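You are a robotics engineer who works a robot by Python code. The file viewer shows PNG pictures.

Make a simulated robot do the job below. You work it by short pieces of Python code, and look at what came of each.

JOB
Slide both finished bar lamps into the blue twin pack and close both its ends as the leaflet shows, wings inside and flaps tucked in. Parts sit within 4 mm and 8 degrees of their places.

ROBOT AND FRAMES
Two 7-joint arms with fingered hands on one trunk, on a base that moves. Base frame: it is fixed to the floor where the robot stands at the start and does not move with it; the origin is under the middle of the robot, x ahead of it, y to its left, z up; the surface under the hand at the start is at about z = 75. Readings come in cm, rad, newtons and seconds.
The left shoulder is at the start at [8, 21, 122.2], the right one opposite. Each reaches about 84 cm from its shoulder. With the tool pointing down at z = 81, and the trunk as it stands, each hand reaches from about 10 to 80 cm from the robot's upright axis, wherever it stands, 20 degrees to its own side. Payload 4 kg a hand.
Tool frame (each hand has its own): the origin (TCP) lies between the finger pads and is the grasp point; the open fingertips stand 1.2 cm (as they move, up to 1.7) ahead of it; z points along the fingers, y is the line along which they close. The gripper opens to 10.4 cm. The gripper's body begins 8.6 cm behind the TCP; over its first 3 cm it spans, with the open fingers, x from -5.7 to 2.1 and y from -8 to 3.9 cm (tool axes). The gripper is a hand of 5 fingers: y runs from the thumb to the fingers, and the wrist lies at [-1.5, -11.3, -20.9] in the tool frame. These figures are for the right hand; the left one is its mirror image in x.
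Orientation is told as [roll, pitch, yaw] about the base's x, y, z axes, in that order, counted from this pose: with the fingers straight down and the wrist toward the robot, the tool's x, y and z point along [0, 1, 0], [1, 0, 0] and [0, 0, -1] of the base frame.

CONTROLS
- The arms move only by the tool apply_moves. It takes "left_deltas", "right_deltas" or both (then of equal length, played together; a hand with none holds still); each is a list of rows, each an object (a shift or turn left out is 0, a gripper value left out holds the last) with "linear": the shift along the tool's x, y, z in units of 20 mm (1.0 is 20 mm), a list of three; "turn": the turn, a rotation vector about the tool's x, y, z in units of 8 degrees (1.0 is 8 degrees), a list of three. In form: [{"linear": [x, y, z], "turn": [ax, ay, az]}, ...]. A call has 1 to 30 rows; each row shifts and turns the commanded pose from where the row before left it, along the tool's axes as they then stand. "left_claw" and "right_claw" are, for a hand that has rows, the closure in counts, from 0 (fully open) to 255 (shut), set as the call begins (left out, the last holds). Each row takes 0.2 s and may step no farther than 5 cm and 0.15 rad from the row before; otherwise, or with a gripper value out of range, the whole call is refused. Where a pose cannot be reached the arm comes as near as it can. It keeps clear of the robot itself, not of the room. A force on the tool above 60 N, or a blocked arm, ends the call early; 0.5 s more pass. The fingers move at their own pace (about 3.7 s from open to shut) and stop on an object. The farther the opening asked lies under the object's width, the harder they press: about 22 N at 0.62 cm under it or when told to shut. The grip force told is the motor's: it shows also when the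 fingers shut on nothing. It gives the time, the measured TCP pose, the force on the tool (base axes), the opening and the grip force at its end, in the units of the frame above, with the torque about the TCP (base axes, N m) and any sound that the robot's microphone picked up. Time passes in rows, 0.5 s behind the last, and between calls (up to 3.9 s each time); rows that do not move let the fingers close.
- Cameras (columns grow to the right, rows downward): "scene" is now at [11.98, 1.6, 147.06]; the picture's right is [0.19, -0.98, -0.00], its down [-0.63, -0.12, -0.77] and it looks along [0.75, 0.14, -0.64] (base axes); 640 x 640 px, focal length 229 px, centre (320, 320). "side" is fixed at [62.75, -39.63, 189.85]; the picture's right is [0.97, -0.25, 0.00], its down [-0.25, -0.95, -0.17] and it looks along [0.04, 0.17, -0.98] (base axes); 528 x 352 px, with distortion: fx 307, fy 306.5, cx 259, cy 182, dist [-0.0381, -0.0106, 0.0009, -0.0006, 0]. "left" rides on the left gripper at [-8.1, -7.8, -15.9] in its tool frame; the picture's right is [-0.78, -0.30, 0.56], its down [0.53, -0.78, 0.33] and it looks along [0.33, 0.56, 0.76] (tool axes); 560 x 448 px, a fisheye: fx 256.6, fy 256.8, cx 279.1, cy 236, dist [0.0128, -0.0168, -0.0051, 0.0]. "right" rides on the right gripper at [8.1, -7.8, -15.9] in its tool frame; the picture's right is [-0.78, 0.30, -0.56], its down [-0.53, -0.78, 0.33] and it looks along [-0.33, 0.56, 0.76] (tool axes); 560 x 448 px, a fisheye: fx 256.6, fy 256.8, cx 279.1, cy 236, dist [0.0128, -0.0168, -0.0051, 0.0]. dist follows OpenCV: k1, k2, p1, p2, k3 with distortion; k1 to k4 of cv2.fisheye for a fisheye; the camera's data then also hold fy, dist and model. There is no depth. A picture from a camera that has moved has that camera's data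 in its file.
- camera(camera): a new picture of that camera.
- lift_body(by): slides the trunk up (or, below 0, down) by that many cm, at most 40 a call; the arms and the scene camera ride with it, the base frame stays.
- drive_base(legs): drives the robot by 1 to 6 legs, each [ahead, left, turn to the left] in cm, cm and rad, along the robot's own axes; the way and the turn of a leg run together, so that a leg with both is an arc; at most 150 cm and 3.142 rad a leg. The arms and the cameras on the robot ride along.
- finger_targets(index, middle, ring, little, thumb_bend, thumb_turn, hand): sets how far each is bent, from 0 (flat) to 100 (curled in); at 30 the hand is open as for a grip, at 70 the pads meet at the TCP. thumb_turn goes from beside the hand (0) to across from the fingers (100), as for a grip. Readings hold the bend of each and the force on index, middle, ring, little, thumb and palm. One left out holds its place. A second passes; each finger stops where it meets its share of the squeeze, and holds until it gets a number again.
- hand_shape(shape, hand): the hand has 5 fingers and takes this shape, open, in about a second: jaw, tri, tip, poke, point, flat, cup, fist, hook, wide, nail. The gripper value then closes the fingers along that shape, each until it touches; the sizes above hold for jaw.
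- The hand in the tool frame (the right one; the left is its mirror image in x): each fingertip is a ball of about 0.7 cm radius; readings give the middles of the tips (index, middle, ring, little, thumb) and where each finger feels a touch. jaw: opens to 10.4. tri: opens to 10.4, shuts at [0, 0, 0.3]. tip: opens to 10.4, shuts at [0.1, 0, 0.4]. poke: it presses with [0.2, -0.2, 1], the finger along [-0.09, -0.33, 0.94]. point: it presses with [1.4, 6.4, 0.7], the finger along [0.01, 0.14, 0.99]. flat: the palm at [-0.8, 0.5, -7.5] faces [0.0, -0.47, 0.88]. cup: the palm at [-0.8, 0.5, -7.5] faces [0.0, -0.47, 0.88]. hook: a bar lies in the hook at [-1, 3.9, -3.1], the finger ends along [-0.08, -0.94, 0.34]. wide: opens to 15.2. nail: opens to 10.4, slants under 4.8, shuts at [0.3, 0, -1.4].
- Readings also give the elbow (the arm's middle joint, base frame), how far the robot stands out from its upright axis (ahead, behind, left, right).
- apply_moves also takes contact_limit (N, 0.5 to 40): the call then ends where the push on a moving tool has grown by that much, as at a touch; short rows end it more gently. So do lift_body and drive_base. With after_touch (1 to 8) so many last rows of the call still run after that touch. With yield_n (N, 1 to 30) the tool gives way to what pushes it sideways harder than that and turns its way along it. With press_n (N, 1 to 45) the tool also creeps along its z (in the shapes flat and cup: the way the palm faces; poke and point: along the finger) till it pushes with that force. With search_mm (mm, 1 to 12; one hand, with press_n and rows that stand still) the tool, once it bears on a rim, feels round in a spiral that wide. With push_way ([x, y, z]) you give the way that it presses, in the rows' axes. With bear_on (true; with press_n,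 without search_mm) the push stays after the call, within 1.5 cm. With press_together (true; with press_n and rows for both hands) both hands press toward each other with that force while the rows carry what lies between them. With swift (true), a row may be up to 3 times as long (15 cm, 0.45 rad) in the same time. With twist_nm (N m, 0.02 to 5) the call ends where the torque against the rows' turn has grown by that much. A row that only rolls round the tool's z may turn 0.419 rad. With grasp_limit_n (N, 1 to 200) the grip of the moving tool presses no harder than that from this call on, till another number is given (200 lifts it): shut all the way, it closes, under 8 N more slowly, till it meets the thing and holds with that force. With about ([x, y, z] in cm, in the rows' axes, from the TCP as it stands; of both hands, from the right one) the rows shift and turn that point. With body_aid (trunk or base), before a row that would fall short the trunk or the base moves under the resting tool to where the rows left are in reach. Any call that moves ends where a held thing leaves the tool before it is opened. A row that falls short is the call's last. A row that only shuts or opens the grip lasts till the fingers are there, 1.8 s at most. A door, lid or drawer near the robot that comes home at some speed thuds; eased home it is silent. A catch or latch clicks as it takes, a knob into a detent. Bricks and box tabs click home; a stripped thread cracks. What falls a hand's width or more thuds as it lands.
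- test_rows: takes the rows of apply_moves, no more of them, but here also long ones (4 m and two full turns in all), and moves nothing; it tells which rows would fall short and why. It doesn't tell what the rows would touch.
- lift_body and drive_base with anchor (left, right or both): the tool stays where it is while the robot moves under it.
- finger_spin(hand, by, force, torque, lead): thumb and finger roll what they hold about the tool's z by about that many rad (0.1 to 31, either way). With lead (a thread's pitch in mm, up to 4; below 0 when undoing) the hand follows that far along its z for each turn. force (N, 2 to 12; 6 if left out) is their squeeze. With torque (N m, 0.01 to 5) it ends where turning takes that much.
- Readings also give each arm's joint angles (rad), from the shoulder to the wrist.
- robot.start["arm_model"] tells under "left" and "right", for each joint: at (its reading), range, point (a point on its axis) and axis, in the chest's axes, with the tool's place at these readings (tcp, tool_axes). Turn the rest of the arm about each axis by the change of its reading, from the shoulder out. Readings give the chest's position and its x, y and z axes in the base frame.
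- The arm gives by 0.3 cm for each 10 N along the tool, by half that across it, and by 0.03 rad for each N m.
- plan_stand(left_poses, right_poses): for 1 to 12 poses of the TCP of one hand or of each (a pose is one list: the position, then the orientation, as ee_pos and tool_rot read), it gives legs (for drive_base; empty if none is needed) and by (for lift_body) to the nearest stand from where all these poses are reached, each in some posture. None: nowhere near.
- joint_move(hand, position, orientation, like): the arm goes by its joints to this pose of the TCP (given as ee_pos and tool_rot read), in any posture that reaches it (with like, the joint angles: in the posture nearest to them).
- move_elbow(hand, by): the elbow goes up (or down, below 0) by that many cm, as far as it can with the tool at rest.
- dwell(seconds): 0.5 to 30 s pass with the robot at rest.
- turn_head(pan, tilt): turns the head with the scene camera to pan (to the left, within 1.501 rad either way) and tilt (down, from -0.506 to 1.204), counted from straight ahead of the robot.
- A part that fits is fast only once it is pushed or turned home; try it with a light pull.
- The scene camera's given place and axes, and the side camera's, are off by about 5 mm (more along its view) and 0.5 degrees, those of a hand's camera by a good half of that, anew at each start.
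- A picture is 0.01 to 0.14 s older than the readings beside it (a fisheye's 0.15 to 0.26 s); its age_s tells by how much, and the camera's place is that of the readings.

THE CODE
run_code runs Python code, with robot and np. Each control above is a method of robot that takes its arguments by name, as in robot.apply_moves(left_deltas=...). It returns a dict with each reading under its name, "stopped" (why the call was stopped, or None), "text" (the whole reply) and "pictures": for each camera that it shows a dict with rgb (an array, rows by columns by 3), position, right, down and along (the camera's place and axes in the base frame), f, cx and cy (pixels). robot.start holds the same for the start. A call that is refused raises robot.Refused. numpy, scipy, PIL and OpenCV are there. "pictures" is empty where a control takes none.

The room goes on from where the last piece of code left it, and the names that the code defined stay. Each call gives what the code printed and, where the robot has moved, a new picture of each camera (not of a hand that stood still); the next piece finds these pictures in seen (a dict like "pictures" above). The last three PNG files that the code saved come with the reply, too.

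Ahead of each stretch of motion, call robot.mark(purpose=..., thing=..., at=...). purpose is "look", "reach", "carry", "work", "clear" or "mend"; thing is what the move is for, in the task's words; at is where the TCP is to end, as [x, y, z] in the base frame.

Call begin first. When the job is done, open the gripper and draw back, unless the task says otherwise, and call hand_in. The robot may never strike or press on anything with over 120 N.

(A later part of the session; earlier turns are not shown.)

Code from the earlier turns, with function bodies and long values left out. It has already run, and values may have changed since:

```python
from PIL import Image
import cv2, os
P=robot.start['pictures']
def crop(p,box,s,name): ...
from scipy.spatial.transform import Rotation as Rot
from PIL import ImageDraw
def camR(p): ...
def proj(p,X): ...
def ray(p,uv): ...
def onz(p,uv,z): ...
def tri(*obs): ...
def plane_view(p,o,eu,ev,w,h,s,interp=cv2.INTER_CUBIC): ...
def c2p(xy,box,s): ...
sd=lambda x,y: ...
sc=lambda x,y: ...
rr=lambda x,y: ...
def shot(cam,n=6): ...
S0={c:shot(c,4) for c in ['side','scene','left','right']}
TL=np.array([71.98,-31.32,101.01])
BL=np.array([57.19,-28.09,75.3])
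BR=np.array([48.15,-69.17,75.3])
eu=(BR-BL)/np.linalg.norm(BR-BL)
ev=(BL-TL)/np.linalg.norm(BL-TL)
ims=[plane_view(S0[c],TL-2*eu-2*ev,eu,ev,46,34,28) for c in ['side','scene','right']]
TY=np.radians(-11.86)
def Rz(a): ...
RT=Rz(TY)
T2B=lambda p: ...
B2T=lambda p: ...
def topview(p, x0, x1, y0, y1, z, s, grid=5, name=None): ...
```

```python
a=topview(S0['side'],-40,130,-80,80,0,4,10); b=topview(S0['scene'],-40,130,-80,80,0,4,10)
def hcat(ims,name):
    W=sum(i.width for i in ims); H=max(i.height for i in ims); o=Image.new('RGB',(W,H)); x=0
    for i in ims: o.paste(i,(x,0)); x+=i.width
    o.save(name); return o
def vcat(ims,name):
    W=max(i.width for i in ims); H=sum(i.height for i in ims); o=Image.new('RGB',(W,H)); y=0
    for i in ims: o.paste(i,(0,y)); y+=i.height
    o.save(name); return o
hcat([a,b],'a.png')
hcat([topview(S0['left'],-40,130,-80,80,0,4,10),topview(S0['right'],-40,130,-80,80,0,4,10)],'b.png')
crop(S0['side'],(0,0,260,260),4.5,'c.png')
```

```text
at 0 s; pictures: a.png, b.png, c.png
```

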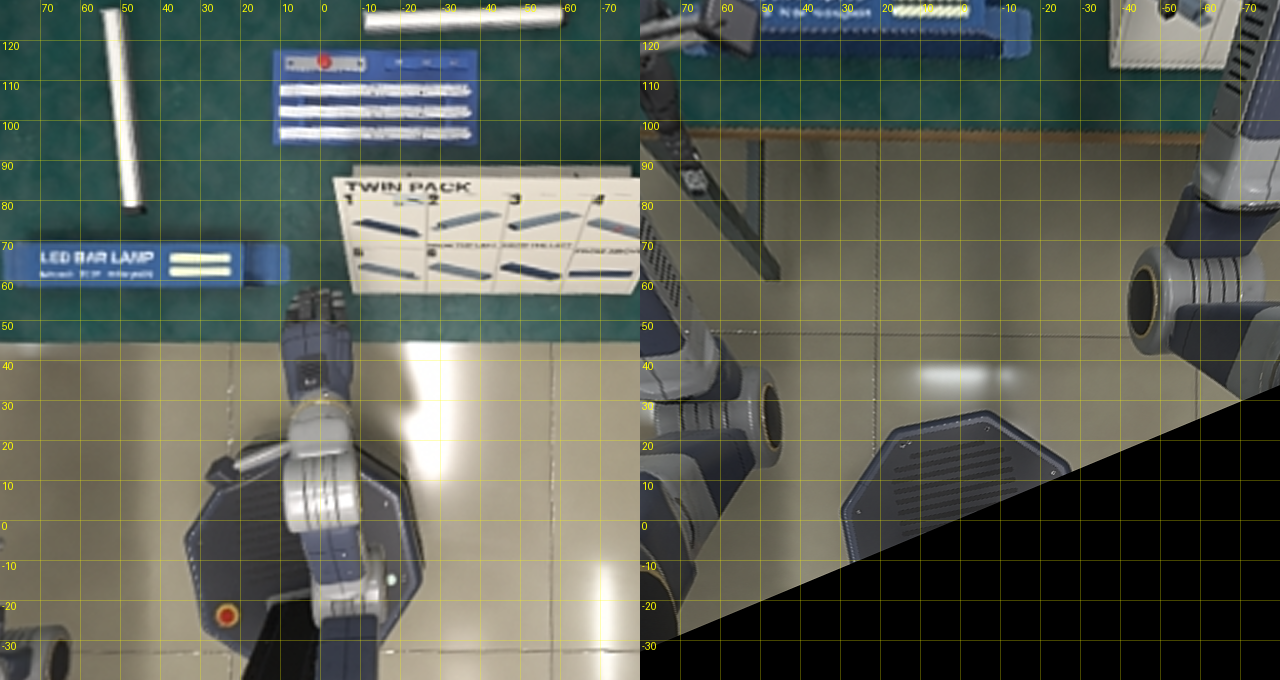

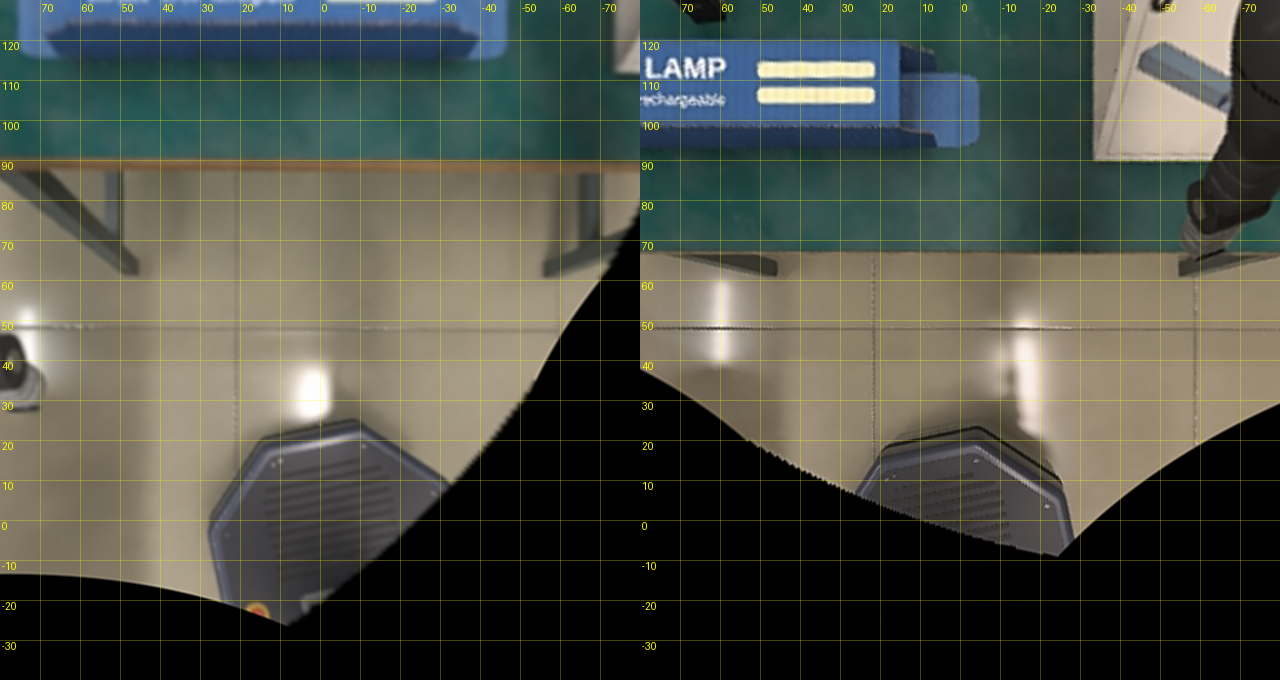

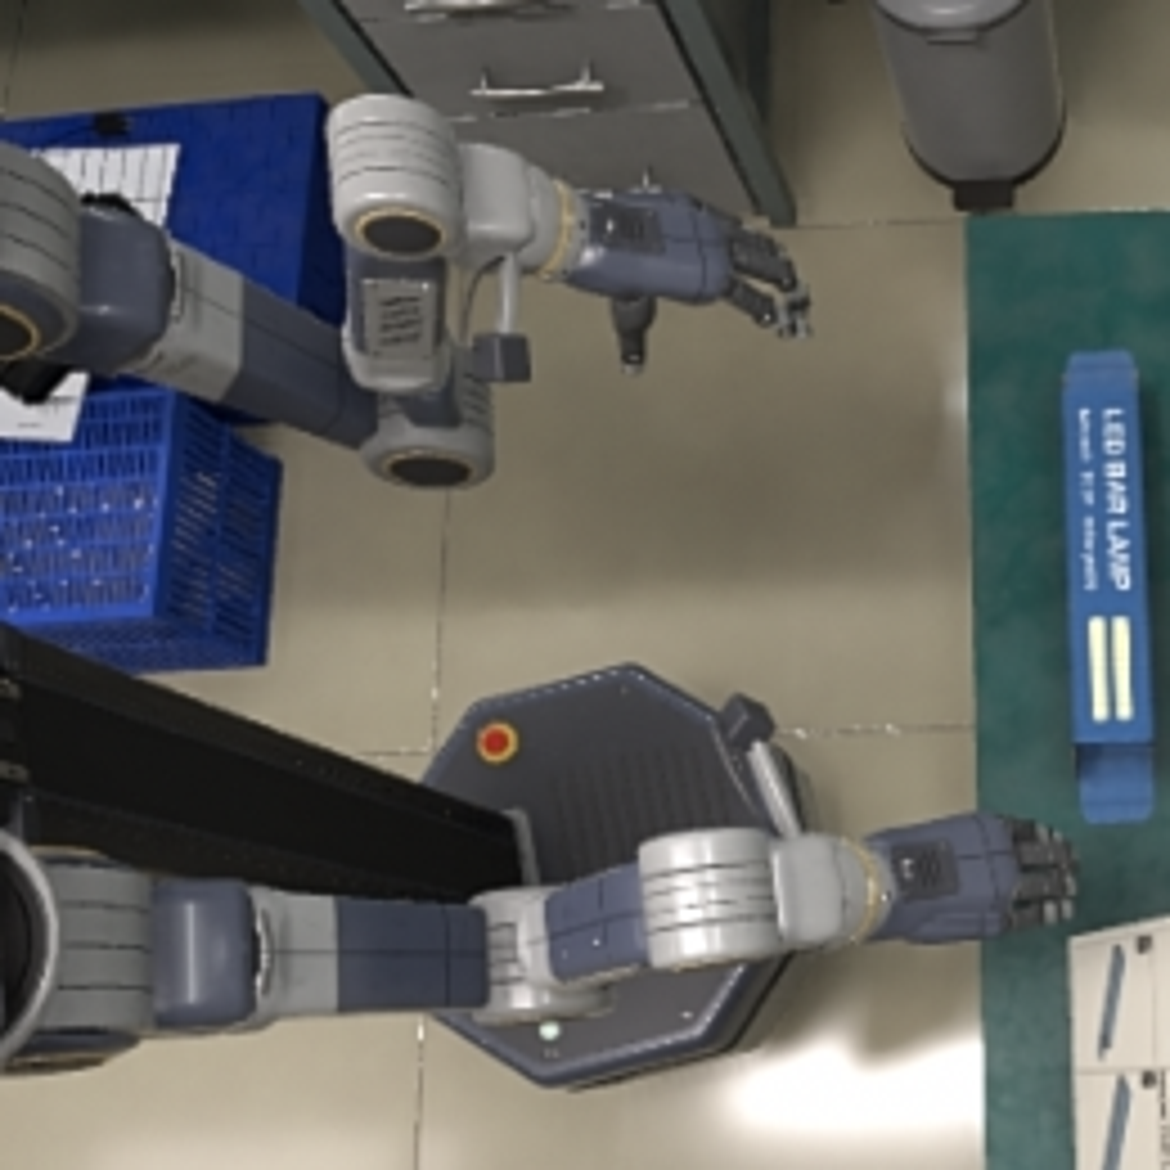

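```python
from scipy.optimize import least_squares
AM=robot.start['arm_model']
R0=np.array([[0,1,0],[1,0,0],[0,0,-1.]]).T
def ortho(R):
    u,s,vt=np.linalg.svd(R); return u@vt
def rotv(v): return cv2.Rodrigues(np.asarray(v,float))[0]
def fk(h,q):
    m=AM[h]; R=np.eye(3); t=np.zeros(3); pts=[]
    for i in range(7):
        a=np.array(m['axis'][i]); a=a/np.linalg.norm(a); p=np.array(m['point'][i])
        pts.append(R@p+t)
        Ri=rotv(a*(q[i]-m['at'][i])); t=t+R@(p-Ri@p); R=R@Ri
    return R@np.array(m['tcp'])+t, R@ortho(np.array(m['tool_axes']).T), np.array(pts)
def rpy2R(r): return Rot.from_euler('xyz',r).as_matrix()@R0
def R2rpy(R): return Rot.from_matrix(R@R0.T).as_euler('xyz')
def ori(yaw=0,pitch=0,lean=0):
    """table-frame tool rotation (deg). pitch>0: fingers swing toward tool +y ; lean>0: wrist goes to the tool's left (+Y at yaw 0)"""
    return Rz(np.radians(yaw))@rotv([0,-np.radians(pitch),0])@rotv([-np.radians(lean),0,0])@R0
def ik(h,p,R,stand,q0=None,w=0.3):
    # stand=(X,Y,heading deg,chest z) in table frame
    C=Rz(np.radians(stand[2])); c=np.array([stand[0],stand[1],stand[3]])+C@[0.35,0,0]
    pc=C.T@(np.asarray(p)-c); Rc=C.T@R; m=AM[h]; lo,hi=np.array(m['range']).T
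    q0=np.clip(np.array(m['at']) if q0 is None else q0,lo+1e-3,hi-1e-3)
    def f(q):
        a,b,_=fk(h,q); return np.r_[a-pc,20*Rot.from_matrix(b@Rc.T).as_rotvec(),w*(q-q0)]
    s=least_squares(f,q0,bounds=(lo,hi),max_nfev=60)
    pts=fk(h,s.x)[2]@C.T+c
    return s.x,np.linalg.norm(s.fun[:6]),pts,np.min(np.minimum(s.x-lo,hi-s.x))
LF=np.array([[61.5+15.5*a,-15.7-42*b,75+26*a] for a in np.linspace(0,1,16) for b in np.linspace(0,1,43)])
def segd(a,b,Q):
    d=b-a; t=np.clip((Q-a)@d/(d@d),0,1); return np.min(np.linalg.norm(Q-a-t[:,None]*d,axis=1))
print(np.linalg.norm(np.diff(np.array(AM['right']['point'])[[1,3,5]],axis=0),axis=1))
for st in [(45,15,-20,130),(48,15,-10,130),(48,18,0,125),(50,15,0,130),(52,15,-20,130),(50,5,0,140),(50,10,0,135),(44,20,0,122),(45,15,15,130)]:
  for lean in (15,25):
    q,e,pts,mg=ik('right',[102.8,-30,77],ori(2,0,lean),st,np.array([0,.8,0,1,0,-.8,0]))
    print(st,lean,'err %.2f mg %.2f'%(e,mg),q,'elb',pts[3],'clear %.1f'%min(segd(pts[3],pts[5],LF),segd(pts[1],pts[3],LF)))
```

```text
[30.06 30.07]
(45, 15, -20, 130) 15 err 0.03 mg 0.16 [ 0.04  0.89 -0.02  0.2   0.16 -0.41 -0.63] elb [ 65.83 -15.98 109.7 ] clear 3.1
(45, 15, -20, 130) 25 err 0.01 mg 0.26 [ 0.01  0.82 -0.19  0.29 -0.19 -0.38 -0.21] elb [ 64.57 -15.05 108.16] clear 1.6
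(48, 15, -10, 130) 15 err 0.01 mg 0.72 [ 0.32  0.55 -0.06  0.75  0.19 -0.63 -0.66] elb [ 64.69 -13.8  103.49] clear 0.2
(48, 15, -10, 130) 25 err 0.01 mg 0.77 [ 0.26  0.5  -0.1   0.8  -0.1  -0.55 -0.44] elb [ 63.64 -12.6  102.75] clear 0.8
(48, 18, 0, 125) 15 err 0.01 mg 0.98 [ 0.54  0.49  0.08  1.02  0.22 -0.86 -0.84] elb [66.72 -9.17 97.61] clear 0.6
(48, 18, 0, 125) 25 err 0.01 mg 1.04 [ 0.49  0.42  0.04  1.08  0.03 -0.74 -0.73] elb [65.24 -7.77 96.81] clear 2.1
(50, 15, 0, 130) 15 err 0.01 mg 0.96 [ 0.5   0.38  0.08  1.    0.23 -0.72 -0.83] elb [ 66.27 -10.27 101.43] clear 0.7
(50, 15, 0, 130) 25 err 0.01 mg 1.01 [ 0.44  0.32  0.05  1.04 -0.01 -0.6  -0.67] elb [ 64.88  -9.05 100.92] clear 0.8
(52, 15, -20, 130) 15 err 0.01 mg 0.74 [ 0.16  0.54 -0.12  0.77  0.2  -0.63 -0.63] elb [ 64.36 -14.45 103.35] clear 0.4
(52, 15, -20, 130) 25 err 0.00 mg 0.78 [ 0.11  0.49 -0.16  0.81 -0.1  -0.55 -0.4 ] elb [ 63.38 -13.29 102.66] clear 0.6
(50, 5, 0, 140) 15 err 0.01 mg 0.67 [ 0.33  0.33 -0.04  0.71  0.01 -0.35 -0.42] elb [ 65.6  -18.61 111.05] clear 3.6
(50, 5, 0, 140) 25 err 0.02 mg 0.66 [ 0.17  0.31  0.07  0.69 -0.62 -0.32  0.1 ] elb [ 65.4 -17.1 110.9] clear 3.1
(50, 10, 0, 135) 15 err 0.01 mg 0.86 [ 0.42  0.33  0.03  0.89  0.17 -0.54 -0.68] elb [ 65.23 -14.1  106.01] clear 1.2
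(50, 10, 0, 135) 25 err 0.01 mg 0.87 [ 0.32  0.29  0.04  0.91 -0.21 -0.45 -0.39] elb [ 64.33 -12.98 105.7 ] clear 0.4
(44, 20, 0, 122) 15 err 0.01 mg 0.83 [ 0.55  0.66  0.04  0.87  0.21 -0.87 -0.81] elb [66.36 -9.7  97.07] clear 0.4
(44, 20, 0, 122) 25 err 0.01 mg 0.91 [ 0.52  0.58 -0.01  0.95  0.04 -0.77 -0.7 ] elb [64.94 -8.31 95.88] clear 2.1
(45, 15, 15, 130) 15 err 0.01 mg 0.89 [ 0.77  0.43  0.18  0.93  0.26 -0.73 -0.96] elb [ 67.88  -8.14 102.  ] clear 0.8
(45, 15, 15, 130) 25 err 0.01 mg 0.95 [ 0.71  0.36  0.14  0.99  0.06 -0.59 -0.83] elb [ 66.29  -6.77 101.3 ] clear 2.2
at 0 s; pictures: none, as the robot has not moved
```

```python
def shoulder(h,st):
    return np.array([st[0],st[1],st[3]])+Rz(np.radians(st[2]))@[8.05,21 if h=='left' else -21,0]
def wristp(h,p,R): return np.asarray(p)+R@[1.5 if h=='left' else -1.5,-11.3,-20.9]
def elbow(h,S,W,sw):
    d=W-S; L=np.linalg.norm(d)
    if L>60: return None
    d=d/L; dn=np.array([0,0,-1.])+d*d[2]; dn/=np.linalg.norm(dn); o=np.cross(d,dn)*(1 if h=='left' else -1)
    return (S+W)/2+np.sqrt(30.06**2-L*L/4)*(np.cos(np.radians(sw))*dn+np.sin(np.radians(sw))*o)
for st in [(45,15,0,133),(48,18,0,135),(50,17,0,138),(52,15,0,142),(55,15,0,143),(50,17,15,140),(45,20,20,135),(45,20,30,135),(55,15,15,143)]:
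    S=shoulder('right',st)
    for y,lean in ((-31,15),(-29,22)):
        W=wristp('right',[102.8,y,77],ori(2,0,lean))
        out=[]
        for sw in (-30,0,30,60,90,110):
            E=elbow('right',S,W,sw)
            if E is not None: out.append(round(min(segd(S,E,LF),segd(E,W,LF)),1))
        print(st,y,lean,'L %.1f'%np.linalg.norm(W-S),np.array(out))
```

```text
(45, 15, 0, 133) -31 15 L 56.4 [3.3 2.  2.2 3.6 5.7 7.3]
(45, 15, 0, 133) -29 22 L 55.2 [3.  0.8 1.2 2.8 5.4 7.2]
(48, 18, 0, 135) -31 15 L 57.0 [4.9 3.4 3.4 4.5 6.4 7.8]
(48, 18, 0, 135) -29 22 L 55.6 [4.7 2.  2.1 3.6 5.9 7.6]
(50, 17, 0, 138) -31 15 L 57.4 [6.2 4.8 4.7 5.6 7.3 8.5]
(50, 17, 0, 138) -29 22 L 56.1 [5.5 3.5 3.5 4.7 6.8 8.4]
(52, 15, 0, 142) -31 15 L 58.4 [8.  6.9 6.7 7.3 8.5 9.4]
(52, 15, 0, 142) -29 22 L 57.4 [6.8 5.6 5.5 6.4 8.  9.2]
(55, 15, 0, 143) -31 15 L 57.7 [8.4 7.  6.7 7.4 8.7 9.8]
(55, 15, 0, 143) -29 22 L 56.6 [7.4 5.8 5.7 6.6 8.3 9.7]
(50, 17, 15, 140) -31 15 L 57.3 [8.  6.2 5.8 6.5 8.  9.2]
(50, 17, 15, 140) -29 22 L 55.8 [7.5 5.  4.5 5.5 7.4 8.9]
(45, 20, 20, 135) -31 15 L 57.7 [6.5 4.7 4.4 5.2 6.8 8. ]
(45, 20, 20, 135) -29 22 L 55.8 [6.9 4.  2.7 3.9 6.  7.7]
(45, 20, 30, 135) -31 15 L 57.8 [7.5 5.4 4.9 5.6 7.1 8.3]
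(45, 20, 30, 135) -29 22 L 55.7 [8.2 5.2 3.1 4.1 6.2 7.8]
(55, 15, 15, 143) -31 15 L 56.5 [ 9.5  7.5  6.8  7.3  8.8 10. ]
(55, 15, 15, 143) -29 22 L 55.2 [8.9 6.4 5.7 6.5 8.3 9.8]
at 0 s; pictures: none, as the robot has not moved
```

```python
res=[]
LF2=LF[(LF[:,1]>-35)&(LF[:,2]>88)]
for X in (40,45,50,54,58):
 for Y in (10,14,18,22,26):
  if np.hypot(X-61.5,Y-45.5)<30.5: continue
  for hd in (-20,0,15,30):
   for z in (122,130,136,141,145):
    st=(X,Y,hd,z); S=shoulder('right',st)
    for y,lean,pit in ((-30,20,0),(-30,20,-10),(-25,20,0),(-25,28,0),(-25,20,-10),(-30,5,0),(-30,5,-10)):
        W=wristp('right',[102.8,y,77],ori(2,pit,lean))
        if np.linalg.norm(W-S)>58.3: continue
        c=min(min(segd(S,E,LF2),segd(E,W,LF2)) for E in [elbow('right',S,W,sw) for sw in (-15,15,45)])
        res.append((round(c,1),st,y,lean,pit,round(np.linalg.norm(W-S),1)))
for X in (40,45,50,54,58):
    for hd in (0,30):
        for y in (-30,-25):
            r=sorted([a for a in res if a[1][0]==X and a[1][2]==hd and a[2]==y],reverse=True)[:1]
            print(r)
print(robot.test_rows(right_deltas=[{'linear':[0,2,0]}]))
```

```text
[(np.float64(3.5), (40, 10, 0, 130), -30, 20, -10, np.float64(57.9))]
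[(np.float64(3.3), (40, 14, 0, 130), -25, 20, -10, np.float64(57.7))]
[(np.float64(6.7), (40, 14, 30, 136), -30, 20, -10, np.float64(58.2))]
[(np.float64(7.0), (40, 18, 30, 136), -25, 20, -10, np.float64(57.8))]
[(np.float64(5.5), (45, 10, 0, 136), -30, 20, -10, np.float64(57.7))]
[(np.float64(5.4), (45, 14, 0, 136), -25, 20, -10, np.float64(57.4))]
[(np.float64(7.8), (45, 10, 30, 141), -30, 20, -10, np.float64(57.0))]
[(np.float64(9.3), (45, 18, 30, 141), -25, 20, -10, np.float64(58.2))]
[(np.float64(7.7), (50, 10, 0, 141), -30, 20, -10, np.float64(57.7))]
[(np.float64(7.5), (50, 14, 0, 141), -25, 20, -10, np.float64(57.5))]
[(np.float64(10.5), (50, 14, 30, 141), -30, 5, -10, np.float64(58.1))]
[(np.float64(10.2), (50, 14, 30, 145), -25, 20, -10, np.float64(57.1))]
[(np.float64(9.1), (54, 14, 0, 141), -30, 5, -10, np.float64(57.8))]
[(np.float64(9.7), (54, 14, 0, 145), -25, 20, -10, np.float64(58.1))]
[(np.float64(11.5), (54, 10, 30, 145), -30, 5, -10, np.float64(57.4))]
[(np.float64(9.8), (54, 14, 30, 145), -25, 20, -10, np.float64(55.3))]
[(np.float64(10.3), (58, 10, 0, 145), -30, 5, -10, np.float64(57.2))]
[(np.float64(8.7), (58, 14, 0, 145), -25, 20, -10, np.float64(55.9))]
[(np.float64(12.6), (58, 14, 30, 145), -30, 5, -10, np.float64(57.8))]
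[(np.float64(9.7), (58, 14, 30, 145), -25, 20, -10, np.float64(53.8))]
{'stopped': None, 'text': 'every row is in reach\nright fingertips at the last pose, as now bent (base frame): [[63.0, -23.8, 98.0], [63.1, -25.5, 97.9], [63.1, -27.2, 98.3], [62.9, -28.7, 100.2], [51.3, -24.4, 98.1]]', 'every row is in reach': '', 'right fingertips at the last pose, as now bent (base frame)': [[63.0, -23.8, 98.0], [63.1, -25.5, 97.9], [63.1, -27.2, 98.3], [62.9, -28.7, 100.2], [51.3, -24.4, 98.1]], 'pictures': {}}
at 0 s; pictures: scene, side
```

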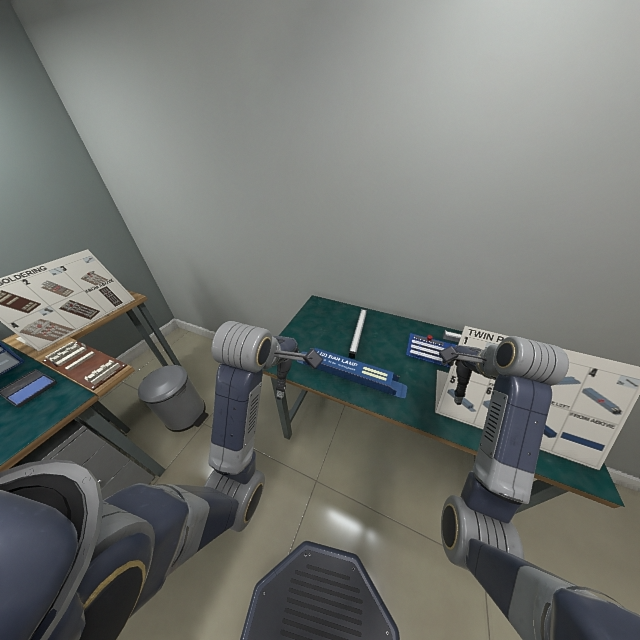

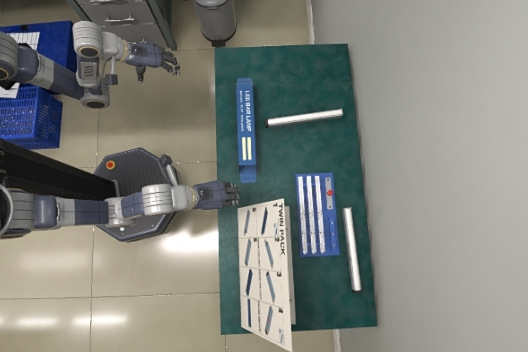

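```python
from scipy.spatial.transform import Slerp
from scipy.interpolate import PchipInterpolator
ST=dict(robot.start); LOG=[]
def upd(r):
    for k,v in r.items():
        if k!='pictures': ST[k]=v
    LOG.append({k:v for k,v in ST.items() if k not in('pictures','arm_model','text')})
    return r
def pose(h): return B2T(ST[h+'_ee_pos']), RT.T@rpy2R(ST[h+'_tool_rot'])
def tips(h):
    p,R=pose(h); return p+np.array(ST[h+'_fingertips'])@R.T
def stand():
    x,y,hd=ST['robot x, y, heading']; p=B2T([x,y,0]); return np.array([p[0],p[1],np.degrees(hd-TY),ST['chest position'][2]])
def ypl(R):
    e=Rot.from_matrix(R@R0.T).as_euler('xyz',degrees=True); return np.array([e[2],-e[1],-e[0]])
def show(hs=('left','right'),fing=False):
    print('t',ST['t'],'stopped',ST.get('stopped'),'stand',stand(), [l for l in ST['text'].split('\n') if 'sound' in l.lower() or 'heard' in l.lower()])
    for h in ([hs] if isinstance(hs,str) else hs):
        p,R=pose(h)
        print(h,'p',p,'ypl',ypl(R),'F',B2T(ST[h+'_ft_force']),'M',B2T(ST[h+'_wrist_torque']),'w',ST[h+'_gripper_width'],'gf',ST[h+'_finger_force'],'ff',ST[h+'_finger forces'],'bend',ST[h+'_bend'])
        print('   q',np.array(ST[h+'_joint angles']),'elb',B2T(ST[h+'_elbow']),[l for l in ST['text'].split('\n') if l.startswith(h) and 'touch' in l])
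        if fing: print('   tips tool',np.array(ST[h+'_fingertips']).tolist()); print('   tips T',tips(h).round(2).tolist())
def sample(h,wps,n,ease=True,start=None,ts=None):
    p0,Rs=start if start is not None else pose(h)
    Ps=np.array([p0]+[np.asarray(w[0],float) for w in wps]); Rl=[Rs]
    for w in wps: Rl.append(Rl[-1] if w[1] is None else w[1])
    seg=[max(np.linalg.norm(Ps[i+1]-Ps[i]),25*Rot.from_matrix(Rl[i].T@Rl[i+1]).magnitude(),1e-3) for i in range(len(wps))]
    s=np.r_[0,np.cumsum(seg)]; tot=s[-1]; s=s/tot if ts is None else np.r_[0,ts]
    if n is None: return tot
    u=np.arange(n+1)/n
    if ease and n>3: u=0.5*u+0.5*(3*u**2-2*u**3)
    u=np.clip(u,0,1)
    return PchipInterpolator(s,Ps)(u), Slerp(s,Rot.from_matrix(Rl))(u).as_matrix()
def rows_of(Pp,Rr):
    return [{'linear':(Rr[i].T@(Pp[i+1]-Pp[i])/2).tolist(),'turn':(Rot.from_matrix(Rr[i].T@Rr[i+1]).as_rotvec()/np.radians(8)).tolist()} for i in range(len(Pp)-1)]
def plan(left=None,right=None,step=2.6,n=None,ease=True,hold=0):
    W={h:w for h,w in (('left',left),('right',right)) if w is not None}
    if n is None: n=max(1,int(np.ceil(max(sample(h,w,None) for h,w in W.items())/step)))
    return {h+'_deltas':rows_of(*sample(h,w,n,ease))+[{'linear':[0,0,0]}]*hold for h,w in W.items()}
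def go(left=None,right=None,step=2.6,n=None,ease=True,hold=0,test=True,**kw):
    a=plan(left,right,step,n,ease,hold)
    if test:
        t=robot.test_rows(**a)['text']
        if not t.startswith('every row is in reach'): raise RuntimeError(t)
    return upd(robot.apply_moves(**a,**kw))
def mark(purpose,thing,at): robot.mark(purpose=purpose,thing=thing,at=[round(float(v),1) for v in T2B(at)])
def leg_to(X,Y,hd,frm=None):
    s=stand() if frm is None else frm; d=Rz(-np.radians(s[2]))@[X-s[0],Y-s[1],0]; th=np.radians(hd-s[2])
    if abs(th)>1e-4: d=Rz(-th/2)@d*(th/2)/np.sin(th/2)
    return [float(d[0]),float(d[1]),float(th)]
def via_stand(p,R,tgt):
    """pose to take now so that it becomes (p,R) once the base stands at tgt"""
    s=stand(); Q=Rz(np.radians(s[2]-tgt[2]))
    dz=(s[3]-tgt[3]) if len(tgt)>3 else 0
    return Q@(np.asarray(p,float)-[tgt[0],tgt[1],0])+[s[0],s[1],dz], Q@R
SA=(27,22,0)
pl=via_stand([66.5,35,86],ori(0,0,20),SA); pr=via_stand([66.5,12,86],ori(0,0,-12),SA)
a=plan(left=[pl],right=[pr]); print(len(a['left_deltas']))
print(robot.test_rows(**a)['text'])
for h,(p,R) in (('left',pl),('right',pr)): print(T2B(p+np.array(ST[h+'_fingertips'])@R.T))
print(leg_to(*SA),stand())
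q=None
for p,R in [([66.5,32,77.5],ori(0,0,20)),([60,30,77],ori(-20,5,10)),([52,27,74],ori(-45,15,0)),([53,26,78],ori(-45,45,0)),([54,25,79],ori(-45,60,0))]:
    q,e,pts,mg=ik('left',p,R,SA+(122,),q); print(q,'err %.2f mg %.2f'%(e,mg),pts[3],pts[5])
q=None
for p,R in [([66.5,12,78],ori(0,0,-12)),([68,11,78],ori(45,0,-12)),([68,25,78],ori(-15,0,-12)),([75,20,85],ori(-50,0,-12)),([86,18.7,77.5],ori(-84,0,-12))]:
    q,e,pts,mg=ik('right',p,R,SA+(122,),q); print(q,'err %.2f mg %.2f'%(e,mg),pts[3],pts[5])
```

```text
10
every row is in reach
left fingertips at the last pose, as now bent (base frame): [[45.1, 12.5, 86.0], [45.2, 14.1, 85.3], [45.3, 15.8, 85.1], [45.0, 17.8, 86.4], [33.4, 13.1, 85.8]]
right fingertips at the last pose, as now bent (base frame): [[45.1, -9.2, 85.8], [45.2, -10.9, 85.4], [45.2, -12.6, 85.4], [45.0, -14.5, 86.9], [33.4, -9.8, 85.8]]
[[45.16 12.37 85.93]
 [45.29 14.02 85.24]
 [45.39 15.72 85.11]
 [45.08 17.82 86.25]
 [33.54 13.06 85.82]]
[[ 45.19  -9.26  85.88]
 [ 45.31 -10.96  85.29]
 [ 45.28 -12.71  85.53]
 [ 45.09 -14.49  86.95]
 [ 33.49  -9.77  85.79]]
[29.28460661184242, 19.012111260136308, -0.20599604928652748] [ -0.13   0.12  11.8  122.36]
[-0.03 -0.26 -0.07  1.87  0.25 -0.93  0.13] err 0.01 mg 0.70 [25.41 43.44 93.55] [55.17 40.56 96.66]
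[-0.19 -0.47 -0.04  1.97  0.29 -0.81 -0.2 ] err 0.00 mg 0.59 [20.18 46.05 96.07] [49.47 39.27 96.28]
[-0.71 -0.73  0.06  1.9   0.42 -0.3  -0.44] err 0.01 mg 0.43 [ 18.86  56.94 100.87] [41.48 39.62 91.28]
[-1.03 -0.8   0.09  1.67  0.32  0.57 -0.18] err 0.01 mg 0.35 [ 23.11  62.47 102.46] [37.93 43.18 84.79]
[-1.07 -0.68  0.09  1.44  0.27  0.94 -0.12] err 0.00 mg 0.47 [25.11 60.79 99.91] [38.24 42.88 79.65]
[-0.02 -0.24 -0.18  1.9   0.01 -0.99  0.25] err 0.01 mg 0.67 [26.05  0.45 93.35] [55.17  6.17 98.16]
[ 0.14  0.05 -0.07  1.66  0.61 -1.41 -0.79] err 0.01 mg 0.59 [34.74  0.94 91.97] [64.1  -1.13 98.16]
[-0.38  0.08 -0.45  1.64 -0.47 -1.26  1.21] err 0.02 mg 0.75 [35.91  0.39 91.99] [55.56 22.3  98.16]
[-0.45  0.39 -0.33  1.52 -0.54 -1.73  1.58] err 0.01 mg 0.28 [44.22  4.71 93.64] [ 63.25  24.95 105.15]
[-0.53  0.92 -0.2   0.44 -0.49 -1.54  2.23] err 0.02 mg 0.40 [ 54.86  12.04 102.28] [79.   29.36 97.66]
at 0 s; pictures: scene, side
```

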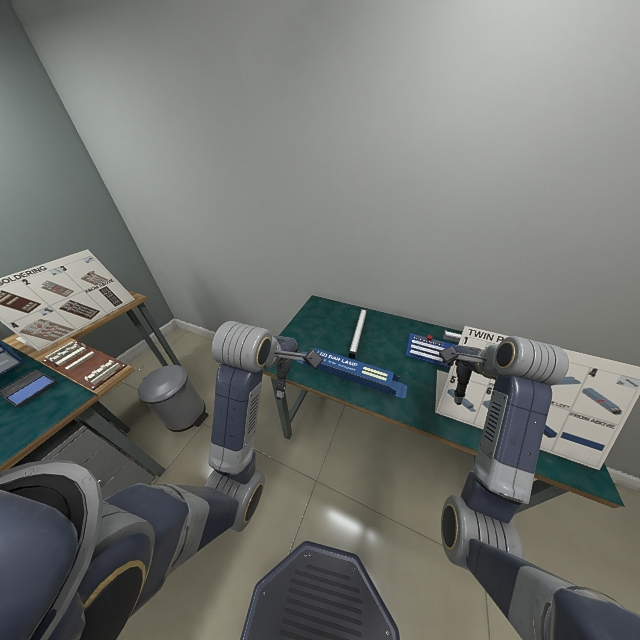

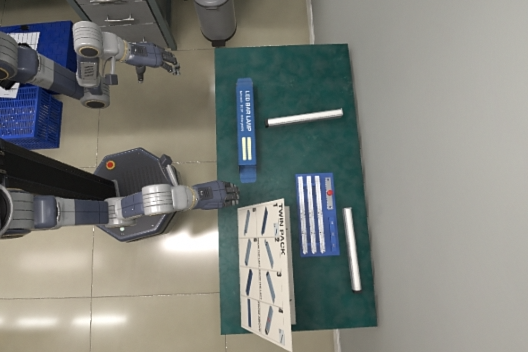

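```python
SA=(28,22,0)
pl=via_stand([66.5,36,86],ori(0,0,20),SA); pr=via_stand([66.5,13,86],ori(0,0,-12),SA)
mark('reach','blue twin pack',[66.5,13,86])
go(left=[pl],right=[pr]); show()
VIEWS=[S0]
VIEWS.append({c:shot(c,3) for c in ['side','scene','left','right']})
r=upd(robot.drive_base(legs=[leg_to(*SA)])); show()
VIEWS.append({c:shot(c,3) for c in ['side','scene','left','right']})
```

```text
t 3.1 stopped None stand [ -0.13   0.12  11.8  122.19] []
left p [34.58 21.53 86.2 ] ypl [11.92  0.11 19.94] F [0.25 0.26 0.7 ] M [ 0.02 -0.02  0.03] w 10.34 gf 0.1 ff [0.0, 0.0, 0.0, 0.0, 0.0, 0.0] bend [30.0, 30.0, 30.0, 30.0, 30.0, 97.0]
   q [-0.01 -0.23  0.07  2.14  0.35 -1.27  0.06] elb [-5.13 20.26 93.19] []
right p [39.27 -0.66 86.14] ypl [ 11.63   0.06 -11.86] F [ 0.36 -0.23 -0.2 ] M [-0.02 -0.02 -0.01] w 10.36 gf 0.1 ff [0.0, 0.0, 0.0, 0.0, 0.0, 0.0] bend [30.0, 30.0, 30.0, 30.0, 30.0, 97.0]
   q [-0.19 -0.17 -0.12  2.13 -0.05 -1.29  0.38] elb [  5.84 -22.13  92.97] []
t 5.9 stopped None stand [ 27.9   22.61   0.11 122.24] []
left p [66.34 36.4  86.1 ] ypl [ 0.17 -0.17 19.94] F [ 0.22 -0.06  0.  ] M [-0.02 -0.01 -0.01] w 10.34 gf 0.1 ff [0.0, 0.0, 0.1, 0.0, 0.1, 0.1] bend [30.0, 30.0, 30.0, 30.0, 30.0, 97.0]
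   q [-0.01 -0.23  0.07  2.14  0.35 -1.27  0.06] elb [27.28 43.26 93.54] []
right p [66.39 13.71 86.  ] ypl [ -0.06  -0.17 -11.92] F [ 0.87 -0.74  0.  ] M [-0.03  0.04  0.02] w 10.36 gf 0.1 ff [0.0, 0.0, 0.1, 0.0, 0.0, 0.0] bend [30.0, 30.0, 30.0, 30.0, 30.0, 97.0]
   q [-0.19 -0.17 -0.12  2.13 -0.05 -1.29  0.38] elb [28.95 -0.32 92.88] []
at 6 s; pictures: scene, right, left, side
```

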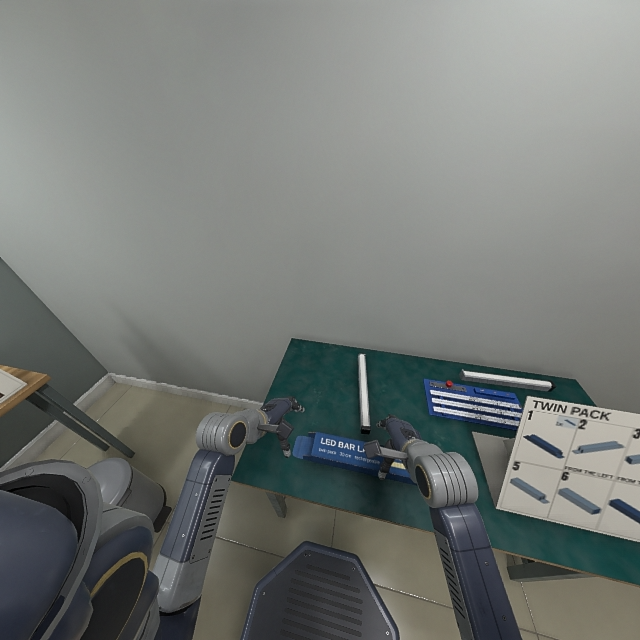

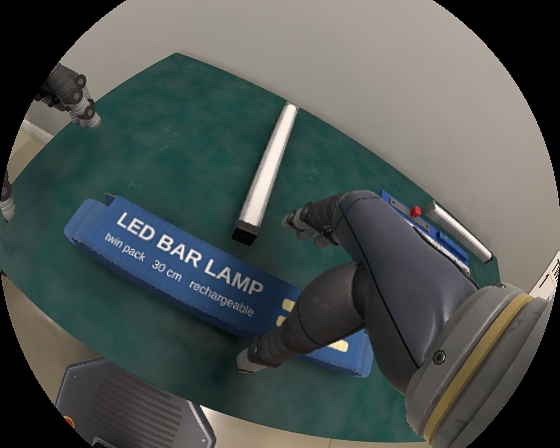

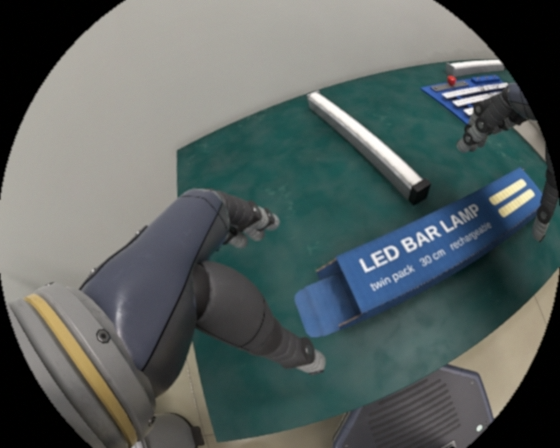

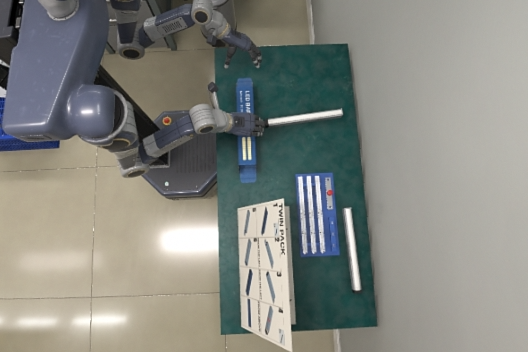

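```python
V=VIEWS[-1]
vcat([topview(V['left'],58,76,-10,42,79.3,25,2),topview(V['right'],58,76,-10,42,79.3,25,2),topview(V['scene'],58,76,-10,42,79.3,25,2)],'a.png')
def lookat(p,X,half,size=700,up=(0,0,1)):
    """virtual pinhole view centred on table-frame point X, half = half width (cm) at that distance"""
    d=T2B(X)-p['position']; D=np.linalg.norm(d); d=d/D; r=np.cross(d,T2B(up)); r/=np.linalg.norm(r); dn=np.cross(d,r)
    s=size/2/half
    rgb=plane_view(p,T2B(X)-half*r-half*dn,r,dn,2*half+1e-9,2*half+1e-9,s)
    return dict(rgb=rgb,position=p['position'],right=r,down=dn,along=d,f=s*D,cx=size/2,cy=size/2)
I=lambda p: Image.fromarray(np.asarray(p['rgb']).astype(np.uint8))
vl=lookat(V['left'],[66.5,32,77],7,up=(1,0,0)); vr=lookat(V['right'],[66.5,32,77],7,up=(1,0,0))
hcat([I(vl),I(vr)],'b.png')
Image.fromarray(plane_view(VIEWS[1]['scene'],TL-2*eu-2*ev,eu,ev,46,34,28)).save('c.png')
```

```text
at 6 s; pictures: a.png, b.png, c.png
```

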